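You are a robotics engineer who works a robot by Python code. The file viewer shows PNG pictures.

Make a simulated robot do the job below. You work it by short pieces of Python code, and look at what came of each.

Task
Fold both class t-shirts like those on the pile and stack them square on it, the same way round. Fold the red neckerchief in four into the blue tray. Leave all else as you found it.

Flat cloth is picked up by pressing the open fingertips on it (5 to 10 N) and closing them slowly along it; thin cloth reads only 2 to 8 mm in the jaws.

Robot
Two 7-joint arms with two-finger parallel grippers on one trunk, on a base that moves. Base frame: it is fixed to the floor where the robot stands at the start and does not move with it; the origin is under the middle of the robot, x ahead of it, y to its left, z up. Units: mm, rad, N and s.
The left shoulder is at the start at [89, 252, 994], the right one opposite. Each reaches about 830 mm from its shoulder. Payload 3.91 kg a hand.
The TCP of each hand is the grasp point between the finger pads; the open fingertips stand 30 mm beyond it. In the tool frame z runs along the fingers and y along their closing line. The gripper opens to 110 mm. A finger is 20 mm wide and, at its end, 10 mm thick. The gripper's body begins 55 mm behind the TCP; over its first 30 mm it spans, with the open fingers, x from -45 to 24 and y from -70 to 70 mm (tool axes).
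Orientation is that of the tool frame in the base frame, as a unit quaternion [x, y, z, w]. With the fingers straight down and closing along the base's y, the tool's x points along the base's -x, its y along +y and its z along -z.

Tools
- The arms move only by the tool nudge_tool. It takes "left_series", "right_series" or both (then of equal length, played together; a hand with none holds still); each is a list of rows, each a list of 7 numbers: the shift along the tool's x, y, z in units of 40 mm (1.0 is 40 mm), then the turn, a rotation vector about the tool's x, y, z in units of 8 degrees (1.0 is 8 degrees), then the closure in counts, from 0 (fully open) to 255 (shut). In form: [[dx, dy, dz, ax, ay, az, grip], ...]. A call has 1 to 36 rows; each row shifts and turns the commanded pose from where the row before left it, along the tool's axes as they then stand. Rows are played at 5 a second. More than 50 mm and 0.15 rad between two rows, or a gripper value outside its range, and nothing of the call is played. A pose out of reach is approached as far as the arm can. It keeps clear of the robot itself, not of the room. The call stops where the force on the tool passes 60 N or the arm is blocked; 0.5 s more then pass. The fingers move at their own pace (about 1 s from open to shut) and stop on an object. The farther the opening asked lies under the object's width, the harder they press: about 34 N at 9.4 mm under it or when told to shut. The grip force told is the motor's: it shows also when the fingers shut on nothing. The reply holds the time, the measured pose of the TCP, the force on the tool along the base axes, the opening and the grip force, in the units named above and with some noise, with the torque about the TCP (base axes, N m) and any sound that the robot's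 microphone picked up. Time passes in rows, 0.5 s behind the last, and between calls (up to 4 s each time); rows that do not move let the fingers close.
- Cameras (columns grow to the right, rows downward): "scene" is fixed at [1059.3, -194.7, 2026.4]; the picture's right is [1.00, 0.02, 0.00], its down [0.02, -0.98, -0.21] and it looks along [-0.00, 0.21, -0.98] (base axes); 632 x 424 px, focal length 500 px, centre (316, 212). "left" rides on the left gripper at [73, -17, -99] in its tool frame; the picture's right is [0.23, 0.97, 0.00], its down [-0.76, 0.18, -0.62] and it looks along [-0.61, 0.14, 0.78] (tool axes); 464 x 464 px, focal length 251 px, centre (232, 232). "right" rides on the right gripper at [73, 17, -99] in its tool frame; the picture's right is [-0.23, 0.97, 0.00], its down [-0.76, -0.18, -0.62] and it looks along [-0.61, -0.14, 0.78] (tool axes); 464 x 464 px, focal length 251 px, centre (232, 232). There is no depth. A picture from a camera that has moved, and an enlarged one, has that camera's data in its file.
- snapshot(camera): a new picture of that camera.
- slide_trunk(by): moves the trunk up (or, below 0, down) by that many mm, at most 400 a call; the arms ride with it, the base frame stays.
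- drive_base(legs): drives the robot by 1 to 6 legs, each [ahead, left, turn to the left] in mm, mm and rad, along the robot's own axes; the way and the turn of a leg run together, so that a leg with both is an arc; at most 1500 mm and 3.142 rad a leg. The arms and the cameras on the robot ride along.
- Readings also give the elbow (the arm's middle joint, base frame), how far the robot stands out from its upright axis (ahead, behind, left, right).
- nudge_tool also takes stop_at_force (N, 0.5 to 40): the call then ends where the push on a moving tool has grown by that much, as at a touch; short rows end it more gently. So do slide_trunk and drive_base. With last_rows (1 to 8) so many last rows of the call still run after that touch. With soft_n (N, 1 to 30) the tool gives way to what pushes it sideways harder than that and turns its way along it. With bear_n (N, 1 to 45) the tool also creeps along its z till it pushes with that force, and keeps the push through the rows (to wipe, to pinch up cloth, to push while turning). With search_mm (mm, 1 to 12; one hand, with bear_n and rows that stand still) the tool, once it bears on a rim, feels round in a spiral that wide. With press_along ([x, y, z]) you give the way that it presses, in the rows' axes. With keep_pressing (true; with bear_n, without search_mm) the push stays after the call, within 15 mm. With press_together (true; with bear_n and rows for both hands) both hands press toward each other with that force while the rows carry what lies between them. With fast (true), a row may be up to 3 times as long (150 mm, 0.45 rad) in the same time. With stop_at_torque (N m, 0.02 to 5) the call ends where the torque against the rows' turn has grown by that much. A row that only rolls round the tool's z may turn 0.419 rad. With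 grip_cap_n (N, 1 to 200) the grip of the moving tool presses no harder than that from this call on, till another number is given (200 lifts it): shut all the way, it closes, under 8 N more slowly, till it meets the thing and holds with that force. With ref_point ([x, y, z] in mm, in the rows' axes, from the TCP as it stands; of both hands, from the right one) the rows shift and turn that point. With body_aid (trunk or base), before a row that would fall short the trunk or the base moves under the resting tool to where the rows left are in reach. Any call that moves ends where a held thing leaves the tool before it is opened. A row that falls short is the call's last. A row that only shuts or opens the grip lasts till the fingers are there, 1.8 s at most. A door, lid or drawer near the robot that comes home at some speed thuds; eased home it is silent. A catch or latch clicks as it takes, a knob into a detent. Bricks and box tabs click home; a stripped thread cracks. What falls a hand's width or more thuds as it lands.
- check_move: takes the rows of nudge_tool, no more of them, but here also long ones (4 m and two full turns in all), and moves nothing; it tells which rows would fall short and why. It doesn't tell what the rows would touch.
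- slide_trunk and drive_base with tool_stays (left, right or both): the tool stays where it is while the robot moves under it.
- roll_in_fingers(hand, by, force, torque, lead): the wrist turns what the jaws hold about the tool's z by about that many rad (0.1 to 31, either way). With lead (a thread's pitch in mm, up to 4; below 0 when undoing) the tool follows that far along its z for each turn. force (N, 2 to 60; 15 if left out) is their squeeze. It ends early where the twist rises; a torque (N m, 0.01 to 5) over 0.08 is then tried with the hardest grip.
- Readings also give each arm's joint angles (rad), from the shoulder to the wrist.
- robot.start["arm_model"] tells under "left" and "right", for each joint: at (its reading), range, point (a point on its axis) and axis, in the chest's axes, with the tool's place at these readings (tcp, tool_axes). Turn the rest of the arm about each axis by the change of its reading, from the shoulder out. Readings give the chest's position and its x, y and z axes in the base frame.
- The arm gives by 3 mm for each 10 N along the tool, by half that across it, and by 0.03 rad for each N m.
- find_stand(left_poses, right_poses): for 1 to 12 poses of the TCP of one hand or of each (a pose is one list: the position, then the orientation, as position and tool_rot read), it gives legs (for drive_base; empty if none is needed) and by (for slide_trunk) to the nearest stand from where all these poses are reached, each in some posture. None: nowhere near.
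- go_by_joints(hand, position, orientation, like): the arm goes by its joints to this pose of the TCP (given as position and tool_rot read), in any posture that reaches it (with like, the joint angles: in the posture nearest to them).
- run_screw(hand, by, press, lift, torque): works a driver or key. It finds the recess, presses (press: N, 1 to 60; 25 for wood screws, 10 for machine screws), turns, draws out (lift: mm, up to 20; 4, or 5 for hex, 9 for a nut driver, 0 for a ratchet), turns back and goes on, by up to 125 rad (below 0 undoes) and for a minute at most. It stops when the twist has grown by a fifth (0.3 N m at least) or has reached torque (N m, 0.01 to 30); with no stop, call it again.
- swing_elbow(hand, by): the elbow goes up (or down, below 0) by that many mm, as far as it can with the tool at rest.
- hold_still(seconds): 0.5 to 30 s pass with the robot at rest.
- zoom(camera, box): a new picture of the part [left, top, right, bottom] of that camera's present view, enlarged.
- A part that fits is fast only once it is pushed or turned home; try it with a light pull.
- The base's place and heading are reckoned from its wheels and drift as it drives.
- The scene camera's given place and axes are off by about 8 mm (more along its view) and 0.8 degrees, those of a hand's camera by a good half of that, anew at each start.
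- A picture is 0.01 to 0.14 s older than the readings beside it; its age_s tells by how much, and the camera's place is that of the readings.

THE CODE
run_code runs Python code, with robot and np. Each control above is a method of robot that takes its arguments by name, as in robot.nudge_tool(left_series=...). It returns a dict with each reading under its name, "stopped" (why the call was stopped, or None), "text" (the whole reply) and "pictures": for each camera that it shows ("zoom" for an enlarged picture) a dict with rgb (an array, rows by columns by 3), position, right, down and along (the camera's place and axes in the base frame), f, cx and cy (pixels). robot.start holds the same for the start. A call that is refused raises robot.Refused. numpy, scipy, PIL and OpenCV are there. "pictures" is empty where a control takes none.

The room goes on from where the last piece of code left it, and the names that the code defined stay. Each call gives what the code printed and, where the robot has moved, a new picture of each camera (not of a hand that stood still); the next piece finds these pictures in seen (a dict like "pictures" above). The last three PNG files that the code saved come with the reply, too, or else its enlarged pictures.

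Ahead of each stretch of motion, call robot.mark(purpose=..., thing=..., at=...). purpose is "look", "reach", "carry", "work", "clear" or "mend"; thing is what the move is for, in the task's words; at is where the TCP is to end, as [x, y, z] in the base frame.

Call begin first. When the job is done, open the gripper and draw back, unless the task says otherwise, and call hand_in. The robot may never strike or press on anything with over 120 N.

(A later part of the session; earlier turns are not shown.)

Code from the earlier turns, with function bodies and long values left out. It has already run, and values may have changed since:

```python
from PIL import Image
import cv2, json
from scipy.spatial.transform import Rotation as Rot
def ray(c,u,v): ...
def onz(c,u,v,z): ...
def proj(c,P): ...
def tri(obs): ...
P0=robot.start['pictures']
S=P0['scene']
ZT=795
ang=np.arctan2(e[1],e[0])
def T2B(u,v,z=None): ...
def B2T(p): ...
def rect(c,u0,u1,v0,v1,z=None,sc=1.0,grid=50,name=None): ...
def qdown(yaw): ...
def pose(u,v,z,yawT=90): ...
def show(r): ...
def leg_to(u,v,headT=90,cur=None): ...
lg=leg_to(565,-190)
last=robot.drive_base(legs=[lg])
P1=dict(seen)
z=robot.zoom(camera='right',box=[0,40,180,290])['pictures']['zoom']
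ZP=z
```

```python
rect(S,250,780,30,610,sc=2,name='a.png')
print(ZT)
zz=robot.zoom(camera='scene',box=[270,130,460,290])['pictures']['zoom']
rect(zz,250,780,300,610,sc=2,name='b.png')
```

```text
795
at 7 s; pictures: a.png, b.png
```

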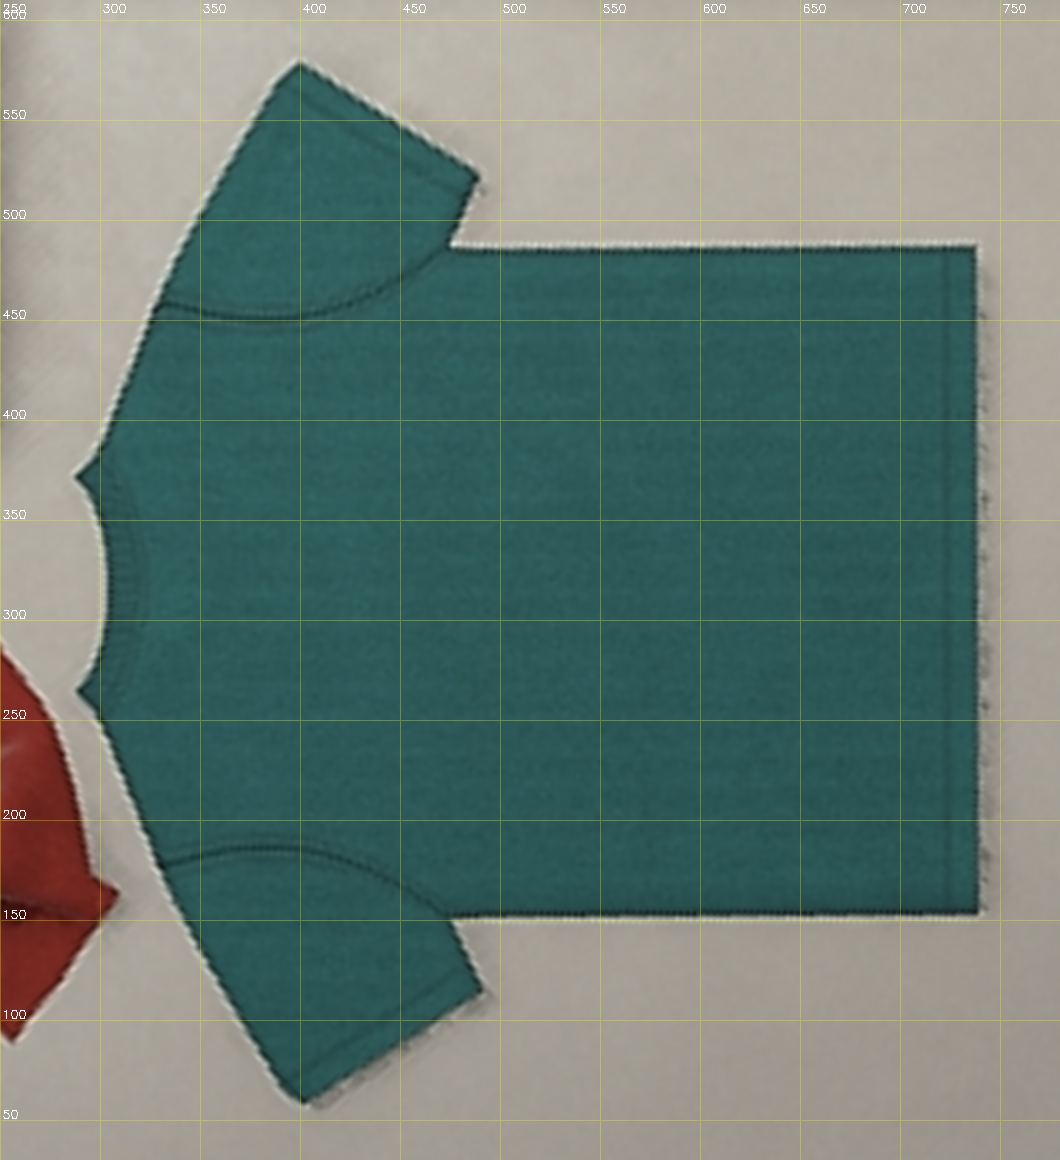

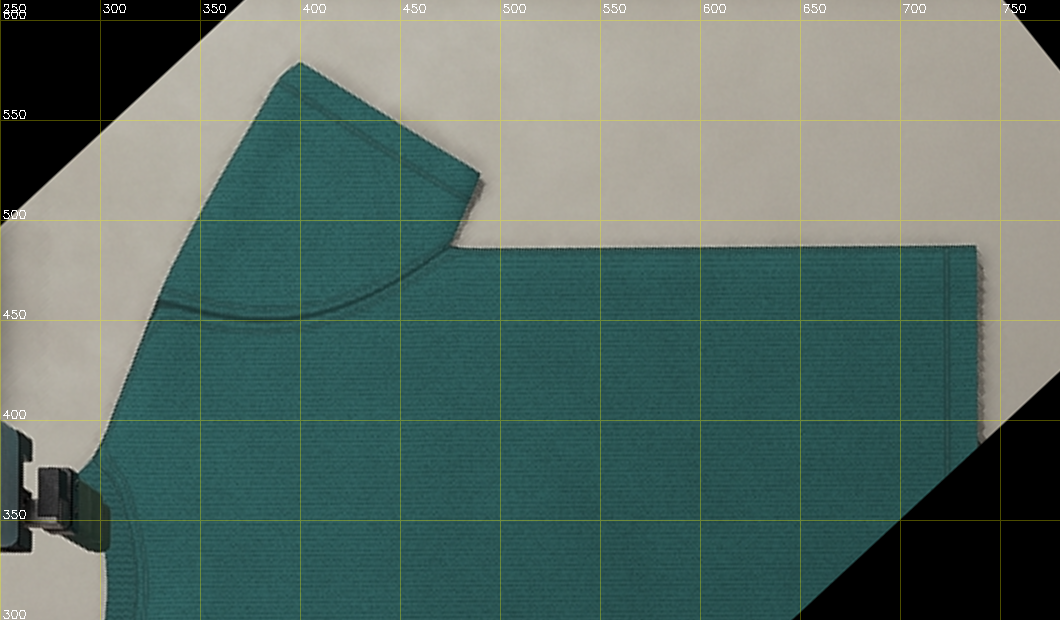

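```python
from scipy.optimize import least_squares
def pix(c,u,v,z=795): return proj(c,T2B(u,v,z))
obsL=[((270.8,266.9),(288.5,264.5)),((272.3,380),(287.5,371.5)),((397.7,597.7),(400,579)),((184.6,333),(204,325.7)),((317.7,472.3),(329,459.5))]
obsR=[((723,157),(739.5,153)),((454.6,151.5),(476,151.5)),((472.3,112.3),(491.5,114.5))]
linL=[((520,497),1,486.5),((-29,350),0,2)]
linR=[((720,470),0,738),((1169,400),0,1172)]
def camadj(c,r,t):
    R=Rot.from_rotvec(r);d=dict(c)
    for k in('right','down','along'): d[k]=R.apply(c[k])
    d['position']=c['position']+t;return d
def resid(x):
    z=x[0];cs=camadj(S,x[1:4],x[4:7]);cl=camadj(P1['left'],x[7:10],x[10:13]);cr=camadj(P1['right'],x[13:16],x[16:19])
    r=[]
    for c0,c,ob,li in((P1['left'],cl,obsL,linL),(P1['right'],cr,obsR,linR)):
        for a,b in ob:
            r+=list((onz(c,*pix(c0,*a),z)-onz(cs,*pix(S,*b),z))[:2]/1.5)
        for a,ax,val in li:
            b=list(a);b[ax]=val
            r.append((B2T(onz(c,*pix(c0,*a),z))-B2T(onz(cs,*pix(S,*b),z)))[ax]/2)
    r+=list(x[1:4]/np.array([.009,.009,.015]))+list(x[4:7]/np.array([20,20,10]))
    r+=list(x[7:10]/.006)+list(x[10:13]/3.5)+list(x[13:16]/.006)+list(x[16:19]/3.5)
    return np.array(r)
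x0=np.zeros(19);x0[0]=800
sol=least_squares(resid,x0,x_scale=np.r_[1,[.001]*3,[1]*3,[.001]*3,[1]*3,[.001]*3,[1]*3])
print(np.round(sol.x,4));print(np.round(sol.fun,1))
SX=sol.x[1:7].copy()
cs=camadj(S,SX[:3],SX[3:])
for nm,b in dict(N1=(288.5,264.5),N2=(287.5,371.5),tipF=(400,579),slF=(490,523),pitF=(475,487),hemF=(738,487),hemN=(739.5,153),pitN=(476,151.5),slN=(491.5,114.5),tipN=(401,58),corner=(0,0),edge=(770,0)).items():
    print(nm,np.round(B2T(onz(cs,*pix(S,*b),sol.x[0])),1))
# pile points: scene (zoomed start picture) and right hand
def zs(x,y): return (x+243.3)/2256.8*500.3+316,(y+532.3)/2256.8*500.3+212
cr=camadj(P1['right'],sol.x[13:16],sol.x[16:19]);czp=camadj(ZP,sol.x[13:16],sol.x[16:19])
for nm,a,b in (('neckL',(322,210),(393/2,732/2)),('neckR',(480,348),(183/2,783/2))):
    X,e=tri([(cs,*zs(*a)),(czp,*b)]);print(nm,B2T(X),e)
```

```text
[ 8.085354e+02  2.100000e-03  5.200000e-03 -4.100000e-03 -7.847700e+00
  9.300900e+00  1.472500e+00 -3.000000e-03  2.800000e-03  1.010000e-02
  3.585000e-01 -1.002800e+00 -3.151800e+00  3.600000e-03  4.100000e-03
 -9.600000e-03 -1.182000e-01  7.179000e-01  2.971400e+00]
[-0.8  0.7 -0.3  0.4  1.1 -1.   0.3 -0.1 -0.2  0.3 -0.3  0.   0.3  1.4
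 -0.2 -0.  -0.  -1.5 -0.4  0.2  0.2  0.6 -0.3 -0.4  0.5  0.1 -0.5  0.5
  1.7  0.1 -0.3 -0.9  0.6  0.7 -1.6 -0.   0.2  0.8]
N1 [273.1 264.3 808.5]
N2 [272.5 370.3 808.5]
tipF [385.  575.2 808.5]
slF [474.  519.3 808.5]
pitF [459.  483.7 808.5]
hemF [719.2 482.3 808.5]
hemN [719.5 151.9 808.5]
pitN [458.6 151.5 808.5]
slN [473.8 114.8 808.5]
tipN [383.8  59.1 808.5]
corner [-15.    3.  808.5]
edge [7.491e+02 4.000e-01 8.085e+02]
neckL [872.48370404 258.33319568 836.38353934] [1.1, 1.1]
neckR [971.70592481 261.19998626 837.02774387] [1.4, 1.4]
at 7 s; pictures: none, as the robot has not moved
```

```python
from scipy.spatial.transform import Slerp
ZT=807
CAL={'left':(sol.x[7:10].copy(),sol.x[10:13].copy()),'right':(sol.x[13:16].copy(),sol.x[16:19].copy())}
# keep hand-camera corrections in camera axes so they ride along
CALC={}
for h in CAL:
    c=P1[h];M=np.array([c['right'],c['down'],c['along']])
    CALC[h]=(M@CAL[h][0],M@CAL[h][1]*0.5)
def fix(c,name):
    if name=='scene': return camadj(c,SX[:3],SX[3:])
    M=np.array([c['right'],c['down'],c['along']]).T
    return camadj(c,M@CALC[name][0],M@CALC[name][1])
RT=Rot.from_euler('z',ang)
def ori(yaw=90,tilt=0,tdir=None):
    # yaw: table angle the hand camera looks to (90 = into the table; fingers then close along u)
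    # tilt: fingers lean so that they point toward table angle tdir (default yaw)
    tdir=yaw if tdir is None else tdir
    a=np.radians(tdir);ax=np.array([np.sin(a),-np.cos(a),0])
    return RT*Rot.from_rotvec(ax*np.radians(tilt))*Rot.from_euler('z',np.radians(yaw))*Rot.from_quat([0,1,0,0])
def g2c(gap): return float(np.clip(255*(1-gap/110.),0,255))
GRIP={'left':0.,'right':0.}
def cur(h): return B2T(last[h+'_position']),Rot.from_quat(last[h+'_tool_rot'])
def torows(h,poses,start=None):
    p,R=start or cur(h);p=T2B(*p);rows=[]
    for q,R2,g in poses:
        q=T2B(*q)
        rows.append([float(x) for x in np.r_[R.inv().apply(q-p)/40,(R.inv()*R2).as_rotvec()/np.radians(8),g]])
        p,R=q,R2
    return rows
from scipy.interpolate import PchipInterpolator
def path(h,wps,n,ease=True,start=None,ts=None):
    # wps: list of (pos,R,gripcounts); smooth path through them in n rows
    p0,R0=start or cur(h)
    P=np.array([p0]+[np.array(w[0],float) for w in wps]);Rs=Rot.concatenate([R0]+[w[1] for w in wps]);G=np.array([GRIP[h]]+[w[2] for w in wps],float)
    if ts is None:
        d=np.maximum(np.linalg.norm(np.diff(P,axis=0),axis=1),[(Rs[i].inv()*Rs[i+1]).magnitude()*333 for i in range(len(wps))])+1e-3
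        t=np.r_[0,np.cumsum(d)];t/=t[-1]
    else: t=np.r_[0,ts]
    s=np.arange(1,n+1)/n
    if ease: s=0.5*s+0.5*(3*s**2-2*s**3)
    s=np.clip(s,0,1)
    pp=PchipInterpolator(t,P)(s);rr=Slerp(t,Rs)(s);gg=np.interp(s,t,G)
    return [(pp[i],rr[i],gg[i]) for i in range(n)]
def chk(L=None,R=None):
    kw={}
    if L: kw['left_series']=torows('left',L)
    if R: kw['right_series']=torows('right',R)
    return robot.check_move(**kw)
print(ori(90,20).as_matrix().round(2), RT.inv().apply(ori(90,20).apply([0,0,1])))
for nm,h,p,R in [('a','left',(392,555,838),ori(90,0)),('b','left',(392,545,838),ori(90,20)),('c','left',(392,555,838),ori(0,0)),('c2','left',(392,510,838),ori(0,0)),('d','right',(705,465,838),ori(180,0)),('e','right',(705,465,838),ori(90,0))]:
    r=chk(**{h[0].upper():[(p,R,0)]});print(nm,r['text'])
```

```text
[[-0.62 -0.75  0.23]
 [-0.7   0.66  0.26]
 [-0.34  0.   -0.94]] [ 7.06243030e-17  3.42020143e-01 -9.39692621e-01]
a left hand would fall short: row 1 (row 1: the arm is stretched; short by 39.0 mm and 0.0 rad; no clear posture reaches the last pose from here; it does with the base 100.0 mm ahead and 0.0 to the left; it does with the tool turned by [0.384, -0.349, 0.0] rad about the base axes; with body_aid the robot looks for a place from which the rows are in reach)
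b every row is in reach
c left hand would fall short: row 1 (row 1: the arm is stretched; short by 39.0 mm and 0.192 rad; no clear posture reaches the last pose from here; it does with the base 100.0 mm ahead and 0.0 to the left; it does with the tool turned by [0.384, -0.349, 0.0] rad about the base axes; with body_aid the robot looks for a place from which the rows are in reach)
c2 every row is in reach
d right hand would fall short: row 1 (row 1: joint 7 at its end (1 is at the shoulder); short by 138.0 mm and 0.593 rad; another posture of the arm reaches the last pose; with body_aid the robot looks for a place from which the rows are in reach)
e every row is in reach
at 7 s; pictures: scene
```

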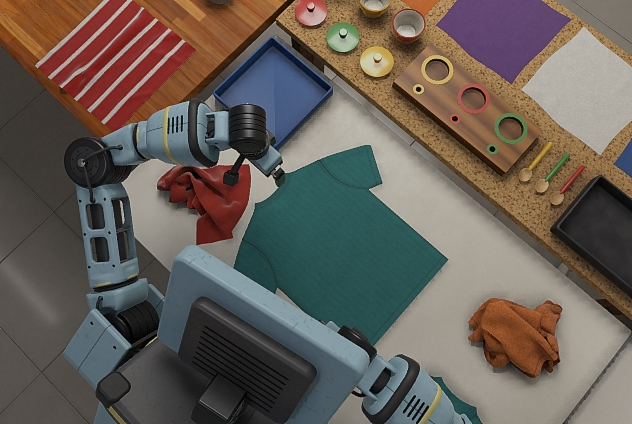

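```python
rect(fix(ZP,'right'),780,1100,0,320,z=833,sc=2.5,grid=20,name='a.png')
rect(fix(S,'scene'),780,1100,0,320,z=833,sc=2.5,grid=20,name='b.png')
for t in (10,12,14,16):
    print(t,chk(L=[((396,548-30*np.sin(np.radians(t)),836),ori(90,t),0)])['text'][:110])
```

```text
10 every row is in reach
12 every row is in reach
14 every row is in reach
16 every row is in reach
at 7 s; pictures: scene, a.png, b.png
```

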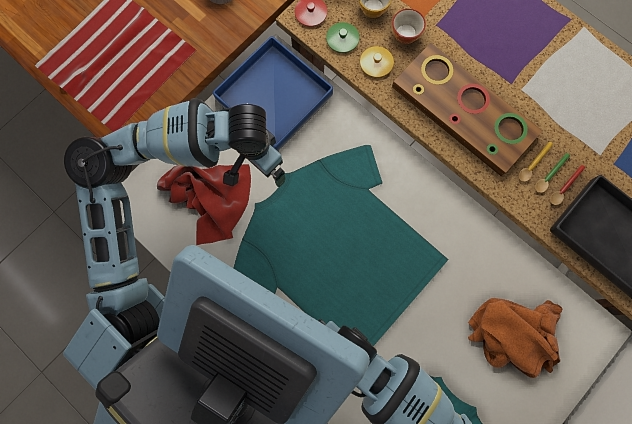

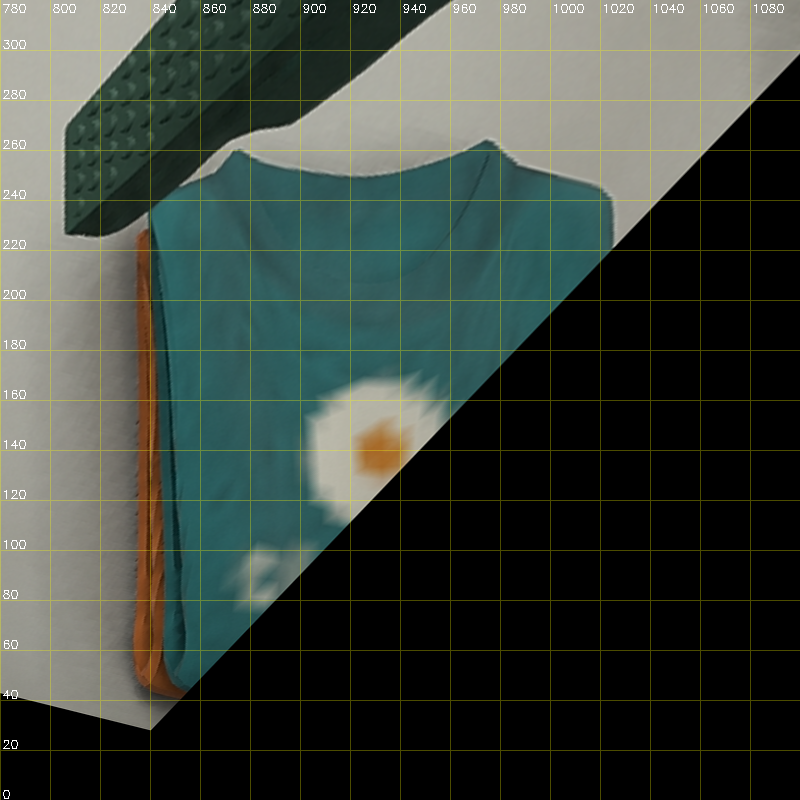

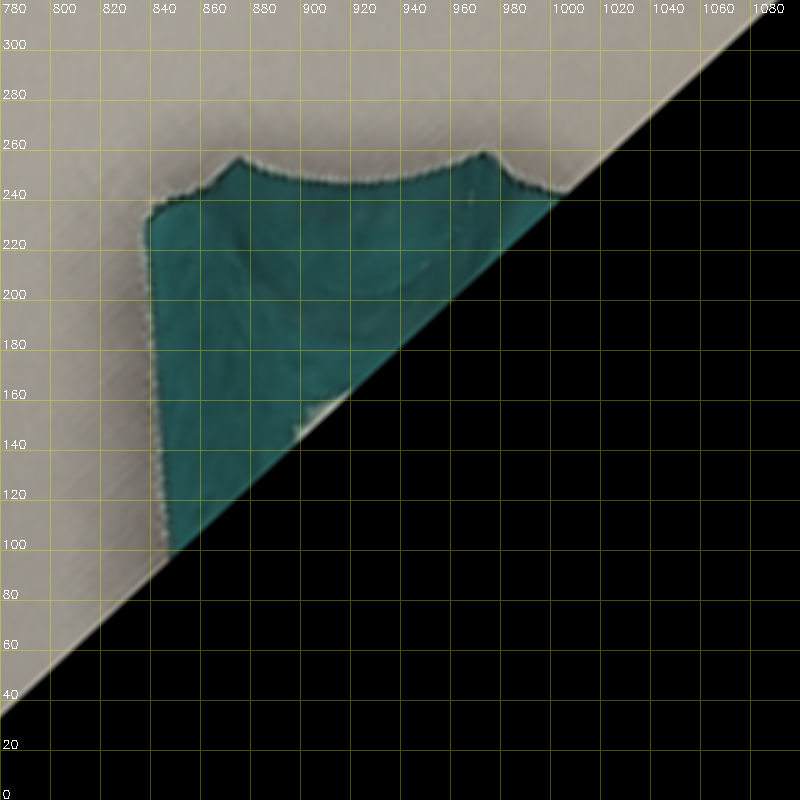

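```python
def tip(h):
    p,R=cur(h);return p+RT.inv().apply(R.apply([0,0,30.])),R
def t2tcp(p,R): return np.array(p,float)-RT.inv().apply(R.apply([0,0,30.]))
def tpath(h,wps,n,ease=True,start=None,ts=None):
    ps=path(h,wps,n,ease,start or tip(h),ts)
    return [(t2tcp(p,R),R,g) for p,R,g in ps]
def go(L=None,R=None,purpose=None,thing=None,check=True,**kw):
    global last
    a={}
    if L: a['left_series']=torows('left',L)
    if R: a['right_series']=torows('right',R)
    if check:
        t=robot.check_move(**a)['text']
        if 'every row is in reach' not in t or 'short' in t:
            print('CHECK:',t);return None
    if purpose: robot.mark(purpose=purpose,thing=thing,at=[float(x) for x in T2B(*(R or L)[-1][0])])
    last=robot.nudge_tool(**a,**kw)
    if L: GRIP['left']=L[-1][2]
    if R: GRIP['right']=R[-1][2]
    show(last)
    extra=[l for l in last['text'].split('\n') if not any(l.startswith(k) for k in('time','left_','right_','trunk','robot x','stands','chest'))]
    if extra: print('  >>',extra)
    for h,X in(('left',L),('right',R)):
        if X: print('  ',h,'tip',np.round(tip(h)[0],1),'joints',last[h+'_joint angles'])
    return last
g36=g2c(36)
L=tpath('left',[((350,480,900),ori(90,8),g2c(60)),((397,551,830),ori(90,12),g36)],12)
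R=tpath('right',[((678,390,910),ori(90,0),g2c(60)),((689,470,830),ori(90,0),g36)],12)
go(L,R,'reach','teal class t-shirt')
def views(box,sc=2,z=None,names=('left','right'),grid=20):
    for h in names:
        c=robot.snapshot(camera=h)['pictures'][h]
        rect(fix(c,h),*(box[h] if isinstance(box,dict) else box),sc=sc,z=z,grid=grid,name=h+'_r.png')
views({'left':(300,500,460,640),'right':(600,800,380,560)},sc=3.5,z=808)
```

```text
stopped: None t 10.1 base [789.5, -432.0, 0.832] chest [834.2, -378.5, 1006.2]
  left T [396.4 544.7 859.1] F [0.4, 0.2, -0.3] gap 36.1 grip 0.1 elbow [ 280.  220. 1033.]
  right T [688.9 469.7 859.2] F [-0.3, -0.1, 0.5] gap 36.1 grip 0.0 elbow [ 857.  212. 1024.]
  >> ["left joints allow a turn about the tool's z of: [3.491, -2.443]", "right joints allow a turn about the tool's z of: [5.411, -0.524]"]
   left tip [396.4 550.9 829.7] joints [2.332, 0.161, -1.733, 0.641, 1.663, -1.407, 0.49]
   right tip [688.9 469.7 829.2] joints [2.288, 0.232, -1.559, 0.913, -1.52, 1.648, -2.468]
at 10 s; pictures: scene, right, left, left_r.png, right_r.png
```

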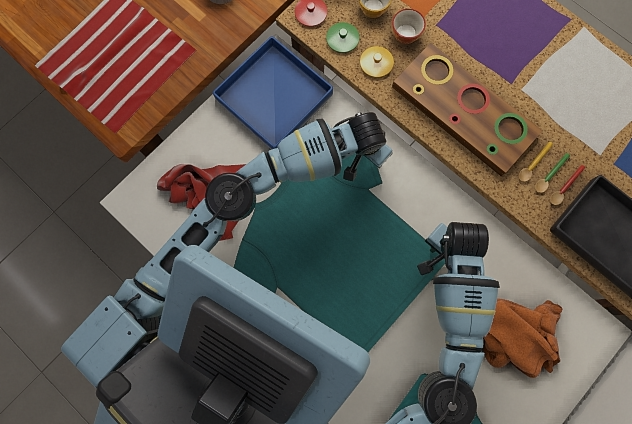

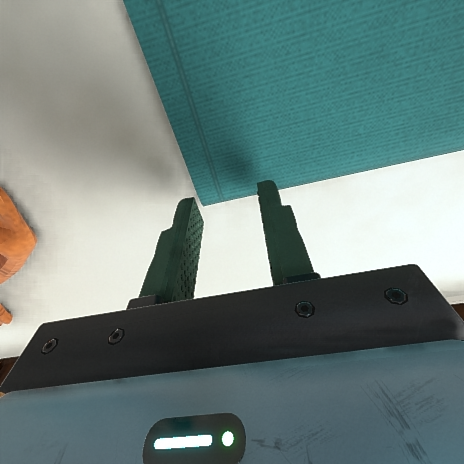

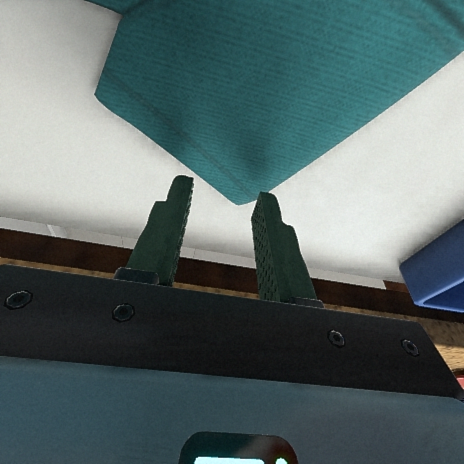

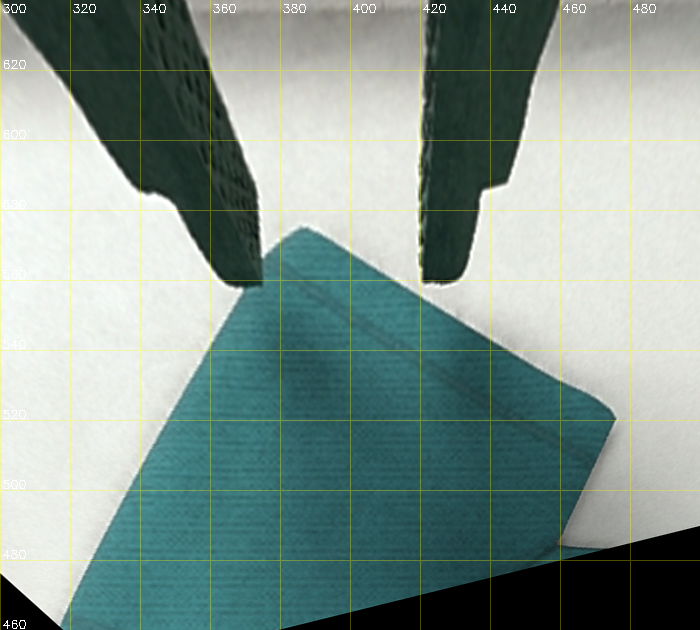

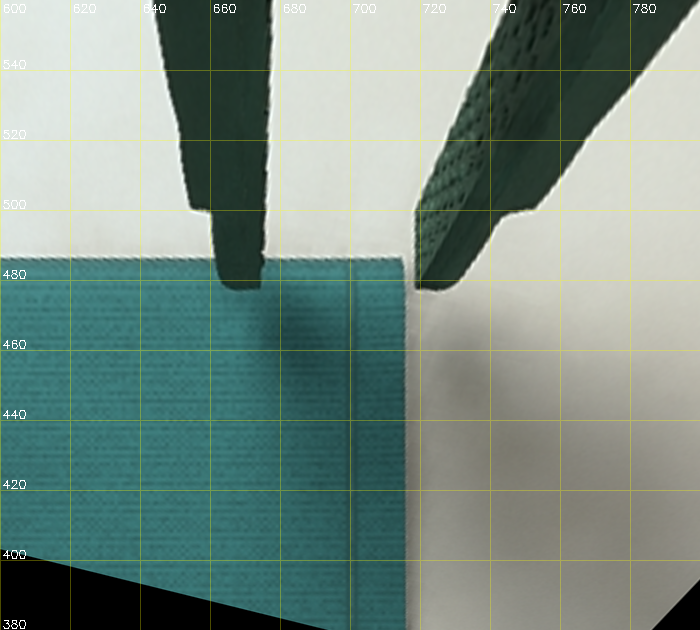

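```python
P2=dict(seen);R2=last
def overlay(c,r,h,name,box=(110,140,370,290),s=4):
    im=cv2.resize(np.ascontiguousarray(c['rgb'][box[1]:box[3],box[0]:box[2]]),None,fx=s,fy=s,interpolation=cv2.INTER_CUBIC)
    R=Rot.from_quat(r[h+'_tool_rot']);p=np.array(r[h+'_position']);g=r[h+'_finger_gap']/2
    for cc,col in((c,(255,0,0)),(fix(c,h),(255,255,0))):
        for x in(-10,10):
            for y in(-g-10,-g,g,g+10):
                q=(proj(cc,p+R.apply([x,y,30]))-box[:2])*s
                cv2.circle(im,tuple(int(round(a)) for a in q),3,col,-1)
    return im
a=np.vstack([overlay(P2['left'],R2,'left',''),overlay(P2['right'],R2,'right','')]);Image.fromarray(a).save('a.png')
a=np.vstack([overlay(P0['left'],robot.start,'left',''),overlay(P0['right'],robot.start,'right','')]);Image.fromarray(a).save('b.png')
```

```text
at 10 s; pictures: a.png, b.png
```

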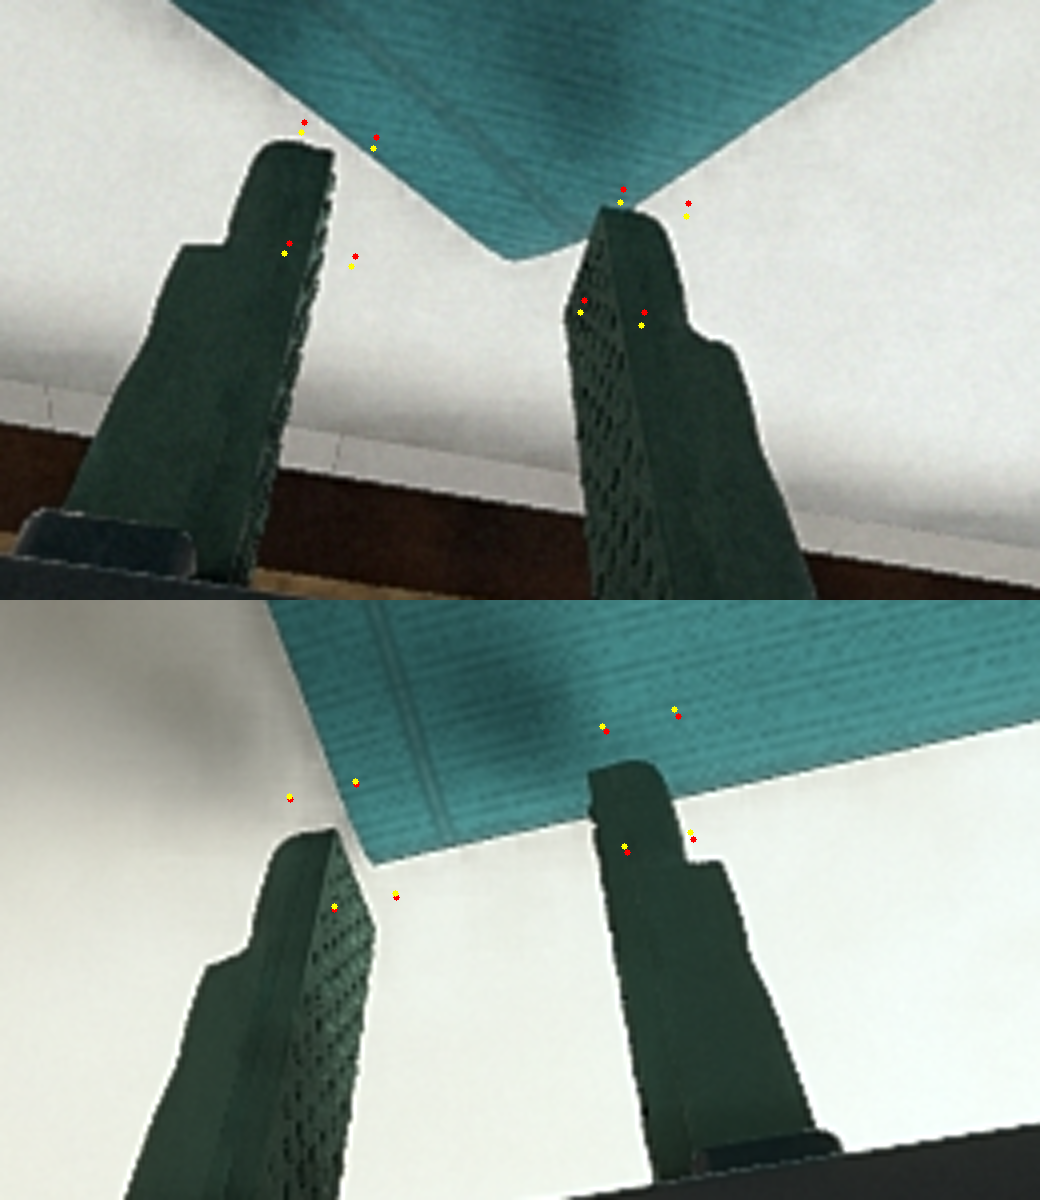

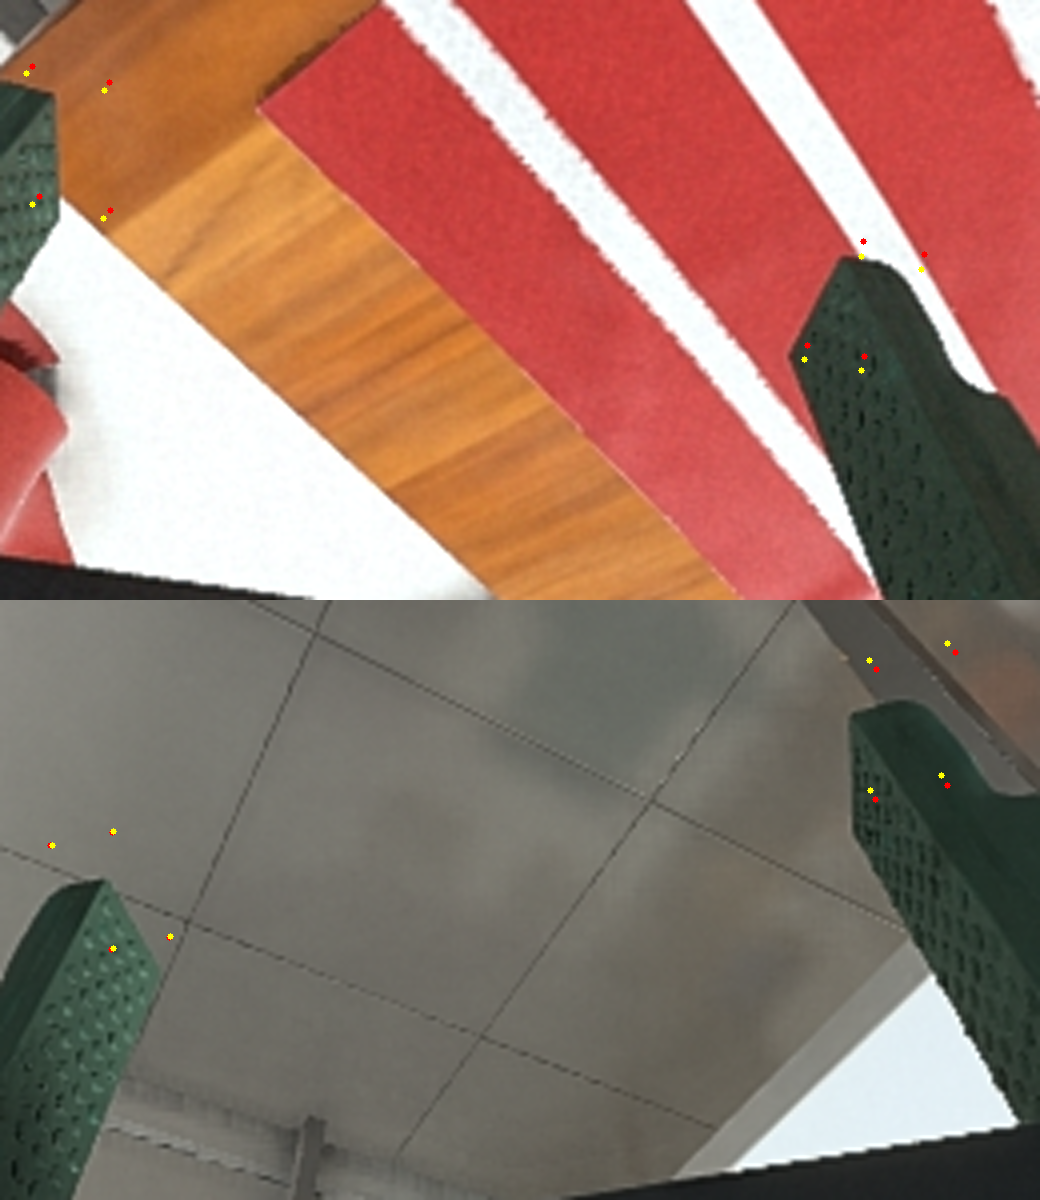

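```python
def fp(x,y): return np.array([110+x/4,140+y/4])
fing=[('left',P2,R2,(10,-1),fp(333,152)),('left',P2,R2,(10,1),fp(603,208)),('left',P2,R2,(-10,1),fp(566,315)),
('left',P0,robot.start,(10,-1),fp(55,95)),('left',P0,robot.start,(-10,-1),fp(60,217)),('left',P0,robot.start,(10,1),fp(843,257)),('left',P0,robot.start,(-10,1),fp(790,357)),
('right',P2,R2,(10,-1),fp(334,229)),('right',P2,R2,(-10,-1),fp(376,330)),('right',P2,R2,(10,1),fp(588,172)),
('right',P0,robot.start,(10,-1),fp(104,279)),('right',P0,robot.start,(-10,-1),fp(160,372)),('right',P0,robot.start,(10,1),fp(850,116)),('right',P0,robot.start,(-10,1),fp(853,233))]
def cadj(c,x):
    M=np.array([c['right'],c['down'],c['along']]).T
    return camadj(c,M@x[:3],M@x[3:6])
fl=fix(P2['left'],'left');fr=fix(P2['right'],'right')
OBS=[('left',P1['left'],0,[(pix(P1['left'],*a),pix(S,*b)) for a,b in obsL]),
('right',P1['right'],1,[(pix(P1['right'],*a),pix(S,*b)) for a,b in obsR]),
('left',P2['left'],2,[(pix(fl,*a,808),pix(S,*b)) for a,b in[((387,575),(400,579)),((476,520.5),(490,523)),((460,484),(475,487))]]),
('right',P2['right'],3,[(pix(fr,*a,808),pix(S,*b)) for a,b in[((715,486),(738,487))]])]
def resid2(x,zprior=None):
    z=x[0];cs=camadj(S,x[1:4],x[4:7]);hc={'left':x[7:13],'right':x[13:19]};ae=x[19:31].reshape(4,3);r=[]
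    for h,Pp,rr,(fx,sy),px in fing:
        X=np.array(rr[h+'_position'])+Rot.from_quat(rr[h+'_tool_rot']).apply([fx,sy*(rr[h+'_finger_gap']/2+x[31]),30])
        r+=list((proj(cadj(Pp[h],hc[h]),X)-px)/1.0)
    for h,c0,i,ob in OBS:
        c=camadj(cadj(c0,hc[h]),np.zeros(3),ae[i])
        for a,b in ob: r+=list((onz(c,*a,z)-onz(cs,*b,z))[:2]/1.5)
        if i<2:
            for a,ax,val in (linL,linR)[i]:
                b=list(a);b[ax]=val
                r.append((B2T(onz(c,*pix(c0,*a),z))-B2T(onz(cs,*pix(S,*b),z)))[ax]/2)
    r+=list(x[1:4]/np.array([.009,.009,.015]))+list(x[4:7]/np.array([20,20,10]))
    for h in hc: r+=list(hc[h][:3]/.007)+list(hc[h][3:]/4)
    r+=list(ae.ravel()/2)+[x[31]/1.5]
    if zprior: r.append((z-zprior)/1.)
    return np.array(r)
def fit(zprior=None):
    global SX
    x0=np.zeros(32);x0[0]=807
    s=least_squares(resid2,x0,args=(zprior,),x_scale=np.r_[1,[.001]*3,[1]*3,[.001]*3,[1]*3,[.001]*3,[1]*3,[1]*13])
    print(np.round(s.x,4).tolist());print(np.round(s.fun,1).tolist());return s
s2=fit()
def setcal(s):
    global SX,HC
    SX=s.x[1:7].copy();HC={'left':s.x[7:13].copy(),'right':s.x[13:19].copy()}
def fix(c,name):
    return camadj(c,SX[:3],SX[3:]) if name=='scene' else cadj(c,HC[name])
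setcal(s2)
for h,c0,i,ob in OBS[2:]:
    for a,b in ob: print(h,np.round(B2T(onz(fix(c0,h),*a,s2.x[0])),1),np.round(B2T(onz(fix(S,'scene'),*b,s2.x[0])),1))
```

```text
[806.57, 0.0021, 0.0075, -0.0078, -11.1173, 10.3051, 4.5182, 0.0018, 0.009, -0.0018, 3.3088, -2.1124, 2.0353, 0.0, -0.0014, 0.0138, 2.5094, -4.9636, -6.3512, -1.0139, -0.6115, -1.387, 1.2302, 2.4402, 0.7076, -1.7796, 0.1598, 0.0232, 1.6744, -2.0915, 0.4755, 1.4067]
[-0.4, -0.9, -0.2, -0.6, -0.7, 0.4, 0.7, -0.8, 0.3, 0.9, 0.3, 0.4, -0.3, 1.2, 0.3, 0.1, 0.1, 0.9, 0.9, 0.1, -0.3, -0.6, -0.2, 0.6, -0.3, -1.3, -0.3, -0.2, -0.5, 0.7, -0.0, 0.4, 0.9, -1.0, 0.6, -0.1, -0.1, 0.3, -0.6, -0.4, 0.4, 1.1, -0.5, -0.2, -0.3, -1.8, -0.4, 0.3, 0.1, -0.6, 0.6, 0.3, -0.1, 0.2, -0.6, 0.8, 0.2, 0.8, -0.5, -0.6, 0.5, 0.5, 0.3, 1.3, -0.3, 0.8, -0.5, 0.5, 0.0, -0.2, 2.0, 0.6, -1.2, -1.6, -0.5, -0.3, -0.7, 0.6, 1.2, 0.4, -0.9, 0.1, 0.0, 0.8, -1.0, 0.2, 0.9]
left [382.8 574.8 806.6] [380.7 574.3 806.6]
left [471.6 519.7 806.6] [469.7 517.7 806.6]
left [455.6 483.4 806.6] [454.5 482.1 806.6]
right [711.5 480.  806.6] [715.7 479.6 806.6]
at 10 s; pictures: none, as the robot has not moved
```

```python
L=tpath('left',[((392,552,816),ori(90,12),g36)],3)
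R=tpath('right',[((681,468,814),ori(90,0),g36)],3)
go(L,R,'reach','teal class t-shirt')
last=robot.nudge_tool(left_series=[[0,0,0,0,0,0,g36]]*5,right_series=[[0,0,0,0,0,0,g36]]*5,bear_n=7)
print(last['text']);show(last);print(tip('left')[0],tip('right')[0])
```

```text
stopped: None t 11.1 base [789.5, -432.0, 0.832] chest [834.4, -378.5, 1005.1]
  left T [391.9 546.3 844.8] F [0.6, 0.5, -0.2] gap 36.1 grip 0.1 elbow [ 278.  220. 1028.]
  right T [680.8 468.2 844.7] F [0.3, 0.1, 0.6] gap 36.1 grip 0.1 elbow [ 854.  213. 1016.]
  >> ["left joints allow a turn about the tool's z of: [3.491, -2.443]", "right joints allow a turn about the tool's z of: [5.411, -0.524]"]
   left tip [391.8 552.5 815.5] joints [2.325, 0.171, -1.777, 0.649, 1.693, -1.372, 0.489]
   right tip [680.8 468.3 814.7] joints [2.269, 0.225, -1.564, 0.929, -1.531, 1.625, -2.454]
time: 12.3
left_position: [1166.3, 235.4, 834.8]
left_tool_rot: [-0.404, 0.908, 0.043, 0.096]
left_ft_force: [-0.9, 0.4, 5.2]
left_mean force: [0.18, 0.4, 0.82]
left_torque: [-0.13, -0.01, -0.01]
left_finger_gap: 36.0
left_grasp_force: 0.1
left_joint angles: [2.302, 0.155, -1.77, 0.613, 1.686, -1.358, 0.463]
left_elbow: [866.1, 64.1, 1021.0]
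right_position: [1328.4, -17.2, 837.3]
right_tool_rot: [-0.411, 0.912, 0.002, 0.002]
right_ft_force: [1.0, 0.3, 5.5]
right_mean force: [0.41, 0.0, 2.27]
right_torque: [0.02, 0.0, 0.0]
right_finger_gap: 36.3
right_grasp_force: 0.5
right_joint angles: [2.257, 0.229, -1.567, 0.934, -1.538, 1.611, -2.452]
right_elbow: [1287.9, -323.1, 1011.8]
left joints allow a turn about the tool's z of: [3.491, -2.443]
right joints allow a turn about the tool's z of: [5.411, -0.524]
trunk travel left (down, up): [-253.0, 261.0]
robot x, y, heading: [789.5, -432.0, 0.832]
stands out: [780.0, 320.0, 350.0, 370.0]
chest position: [833.9, -379.2, 1005.2]
chest axes: [[0.5445, 0.5978, -0.5884], [-0.7393, 0.6734, 0.0], [0.3962, 0.4349, 0.8086]]
stopped: None t 12.3 base [789.5, -432.0, 0.832] chest [833.9, -379.2, 1005.2]
  left T [392.4 548.8 834.8] F [-0.9, 0.4, 5.2] gap 36.0 grip 0.1 elbow [ 282.  221. 1021.]
  right T [681.5 467.9 837.3] F [1.0, 0.3, 5.5] gap 36.3 grip 0.5 elbow [ 855.  212. 1012.]
[392.45082643 555.05372236 805.46473424] [681.39225162 468.0161357  807.30047968]
at 13 s; pictures: scene, right, left
```

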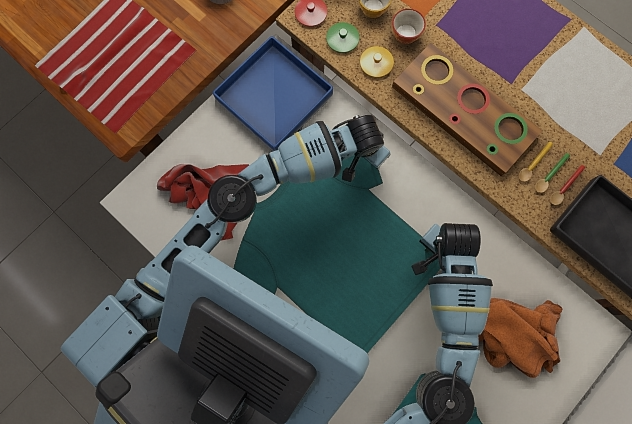

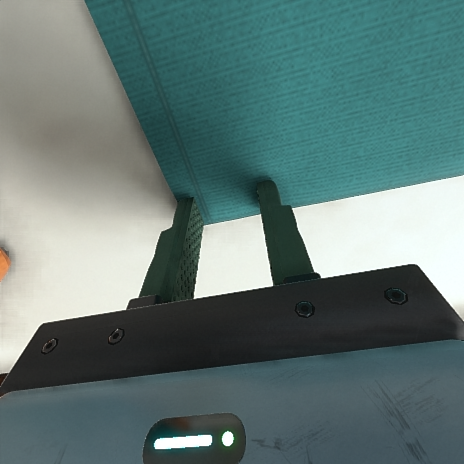

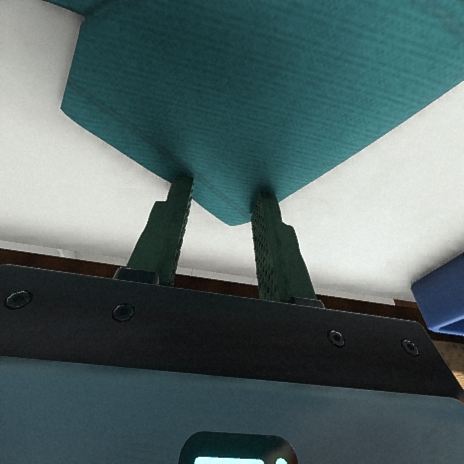

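```python
def pinch(hands,gap0=36,shift={},n=5,force=7,pre=1,thing='teal class t-shirt',**kw):
    global last
    a={}
    for h in hands:
        gs=[g2c(g) for g in np.linspace(gap0,13,n)[1:]]+[255]
        sy=shift.get(h,0)/40/n
        a[h+'_series']=[[0,0,0,0,0,0,GRIP[h]]]*pre+[[0,sy,0,0,0,0,g] for g in gs]+[[0,0,0,0,0,0,255]]
    robot.mark(purpose='work',thing=thing,at=[float(x) for x in last[hands[-1]+'_position']])
    last=robot.nudge_tool(**a,bear_n=force,**kw);show(last)
    for h in hands: GRIP[h]=255;print('  ',h,'tip',np.round(tip(h)[0],1))
pinch(['left','right'],shift={'right':8})
```

```text
stopped: None t 14.1 base [789.5, -432.0, 0.832] chest [833.8, -379.5, 1005.1]
  left T [393.1 549.1 834.5] F [0.8, -0.5, 7.7] gap 4.5 grip 4.5 elbow [ 283.  221. 1020.]
  right T [673.2 467.9 837.3] F [0.6, -1.5, 7.0] gap 4.9 grip 6.1 elbow [ 846.  214. 1012.]
   left tip [393.2 555.4 805.2]
   right tip [673.4 468.  807.3]
at 14 s; pictures: scene, right, left
```

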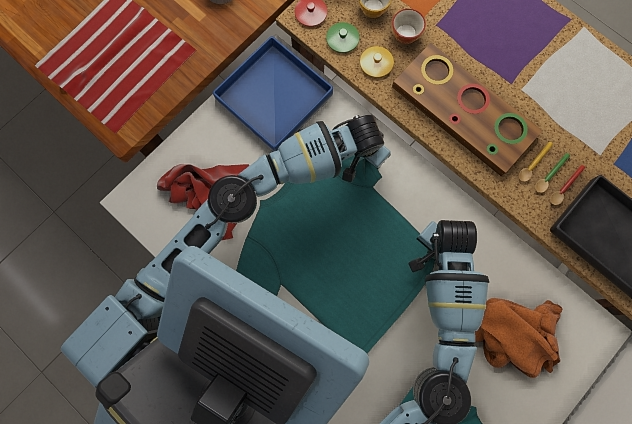

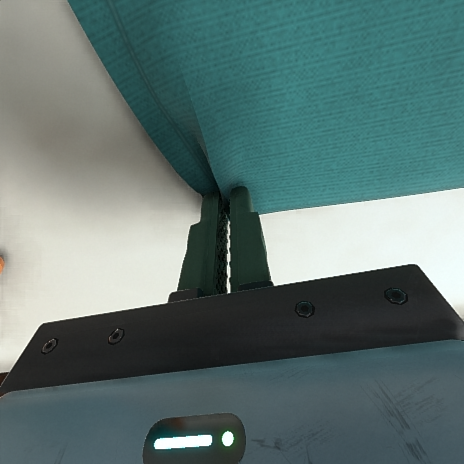

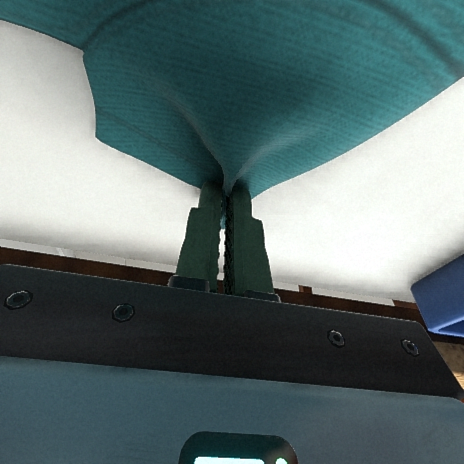

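```python
def arc(h,end,zf,peak,R1,n,anch=(10,0,30),grip=255,ease=0.6):
    # the anchor (a point of the finger) runs on a half ellipse from where it is to end=(u,v,z)
    p,R0=cur(h);a=np.array(anch,float);a0=p+RT.inv().apply(R0.apply(a));e=np.array(end,float)
    s=np.arange(1,n+1)/n;s=(1-ease)*s+ease*(3*s**2-2*s**3);s=np.clip(s,0,1)
    sl=Slerp([0,1],Rot.concatenate([R0,R1]));out=[]
    for k in s:
        w=(1-np.cos(np.pi*k))/2;w=0.75*w+0.25*k
        q=a0+(e-a0)*w;q[2]+=peak*np.sin(np.pi*k)
        R=sl([k])[0];out.append((q-RT.inv().apply(R.apply(a)),R,grip))
    return out
L=arc('left',(391,270,820),808,108,ori(90,38),20)
R=arc('right',(678,353,819),808,40,ori(90,38),20)
print(go(L,R,'work','teal class t-shirt') is not None)
```

```text
stopped: None t 18.5 base [789.5, -432.0, 0.832] chest [834.2, -378.5, 1005.8]
  left T [388.7 259.9 846.3] F [1.9, 1.2, -0.2] gap 4.3 grip 4.5 elbow [  88.  136. 1060.]
  right T [678.3 343.  845.4] F [-0.6, 0.1, 0.8] gap 4.8 grip 5.5 elbow [ 981.  165. 1020.]
  >> ["left joints allow a turn about the tool's z of: [4.887, -1.745]", "right joints allow a turn about the tool's z of: [5.236, -1.745]"]
   left tip [388.7 278.3 822.5] joints [2.499, 0.792, -1.871, 2.464, 0.977, -1.447, 1.759]
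   right tip [678.  361.4 821.8] joints [2.304, 0.634, -1.682, 2.122, -2.192, 1.433, -1.599]
True
at 19 s; pictures: scene, right, left
```

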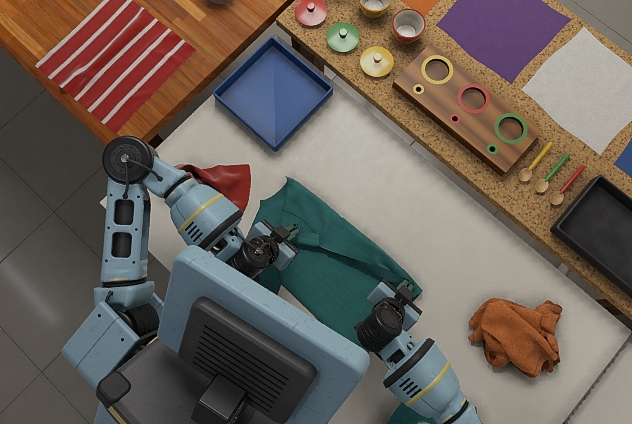

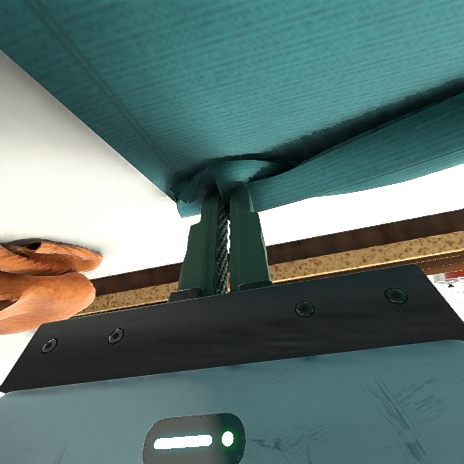

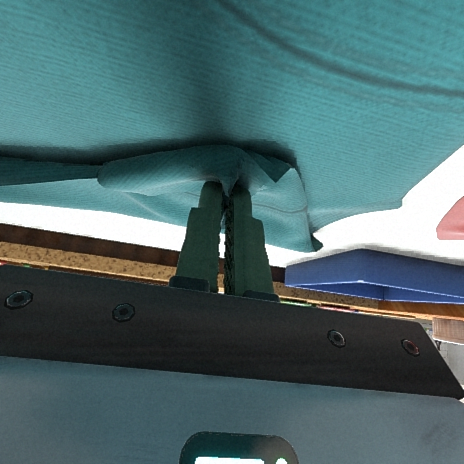

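```python
def topzoom(u0,u1,v0,v1,z=None,sc=2.5,name='top.png',grid=20):
    cs=fix(S,'scene');z=ZT+2 if z is None else z
    q=np.array([proj(cs,T2B(u,v,z)) for u in(u0,u1) for v in(v0,v1)])
    b=[max(0,int(q[:,0].min())),max(0,int(q[:,1].min())),min(632,int(q[:,0].max())+1),min(424,int(q[:,1].max())+1)]
    # tile the box with enlarged pictures for sharpness
    nx=max(1,int(np.ceil((b[2]-b[0])/170)));ny=max(1,int(np.ceil((b[3]-b[1])/115)))
    acc=None
    xs=np.linspace(b[0],b[2],nx+1);ys=np.linspace(b[1],b[3],ny+1)
    full=robot.snapshot(camera='scene')['pictures']['scene']
    K=4;big=cv2.resize(np.ascontiguousarray(full['rgb']),None,fx=K,fy=K,interpolation=cv2.INTER_CUBIC)
    for i in range(nx):
        for j in range(ny):
            c=robot.zoom(camera='scene',box=[float(xs[i]),float(ys[j]),float(xs[i+1]),float(ys[j+1])])['pictures']['zoom']
            x0,x1,y0,y1=int(xs[i]*K),int(xs[i+1]*K),int(ys[j]*K),int(ys[j+1]*K)
            gx,gy=np.meshgrid((np.arange(x0,x1)+.5)/K,(np.arange(y0,y1)+.5)/K)
            mx=(gx-full['cx'])/full['f']*c['f']+c['cx']-.5;my=(gy-full['cy'])/full['f']*c['f']+c['cy']-.5
            t=cv2.remap(np.ascontiguousarray(c['rgb']),mx.astype('f4'),my.astype('f4'),cv2.INTER_CUBIC,borderMode=cv2.BORDER_REPLICATE)
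            ref=big[y0:y1,x0:x1].astype(float)
            big[y0:y1,x0:x1]=np.clip(t*(ref.mean((0,1))/t.mean((0,1))),0,255).astype('u1')
    big=(255*(big/255.)**0.7).astype('u1')
    c=fix(full,'scene');c=dict(c,rgb=big,f=c['f']*K,cx=c['cx']*K,cy=c['cy']*K)
    rect(c,u0,u1,v0,v1,z=z,sc=sc,grid=grid,name=name);return c
c=topzoom(240,760,180,480,sc=2.4)
```

```text
at 19 s; pictures: top.png
```

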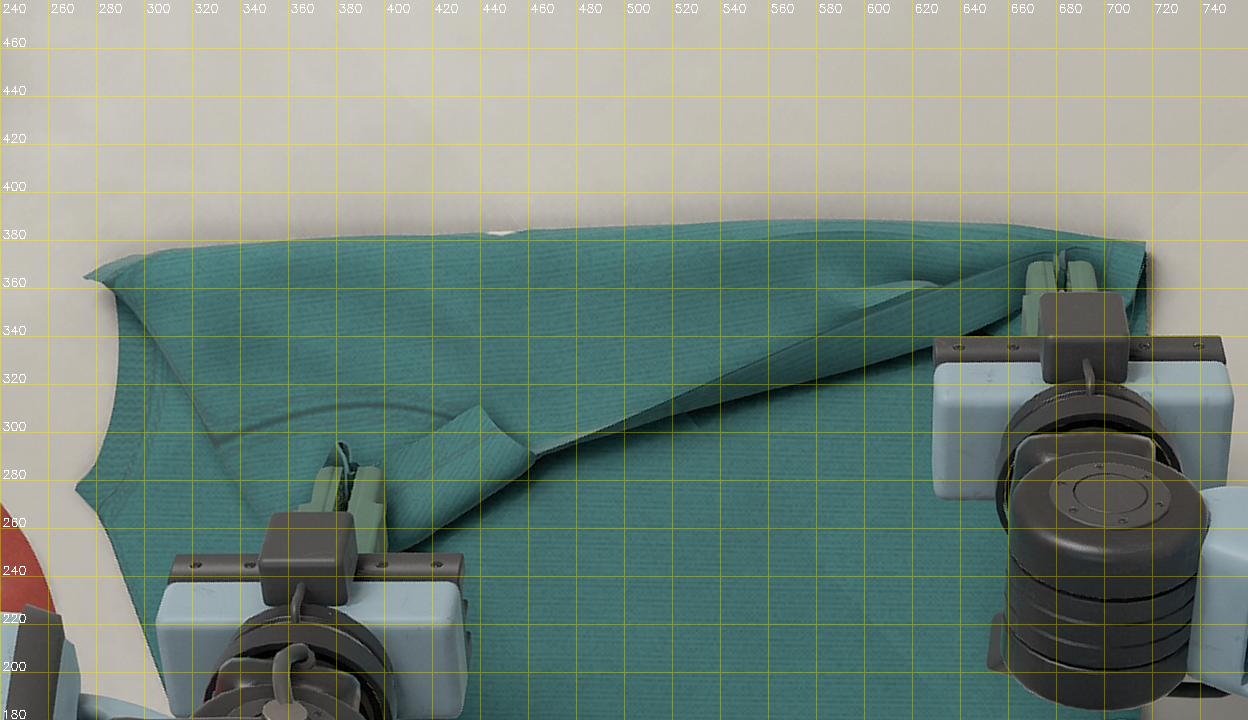

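```python
LOG=[]
def anch(h,pos,R,a=(10,0,30)):
    # tip-centre position that puts the finger point a at pos
    return np.array(pos,float)+RT.inv().apply(R.apply(np.array([0,0,30.])-np.array(a,float)))
R38=ori(90,38)
L=tpath('left',[(anch('left',(390,320,885),R38),R38,255),(anch('left',(391,420,928),R38),R38,255)],9)
R=tpath('right',[(anch('right',(678,378,842),R38),R38,255),(anch('right',(678,418,852),R38),R38,255)],9)
go(L,R,'mend','teal class t-shirt')
c=topzoom(240,760,150,480,sc=2.4)
```

```text
stopped: None t 20.8 base [789.5, -432.0, 0.832] chest [834.4, -378.6, 1006.0]
  left T [391.8 409.6 957.9] F [1.4, 1.3, -0.5] gap 4.3 grip 4.3 elbow [ 118.  148. 1100.]
  right T [678.5 408.2 881.3] F [0.1, 0.1, 0.6] gap 4.8 grip 5.7 elbow [ 963.  174. 1035.]
  >> ["left joints allow a turn about the tool's z of: [4.189, -1.745]", "right joints allow a turn about the tool's z of: [5.411, -1.396]"]
   left tip [391.8 428.1 934.3] joints [2.609, 0.675, -1.744, 1.869, 1.271, -1.325, 1.255]
   right tip [678.6 426.6 857.6] joints [2.344, 0.571, -1.635, 1.866, -2.093, 1.381, -1.792]
at 21 s; pictures: scene, right, left, top.png
```

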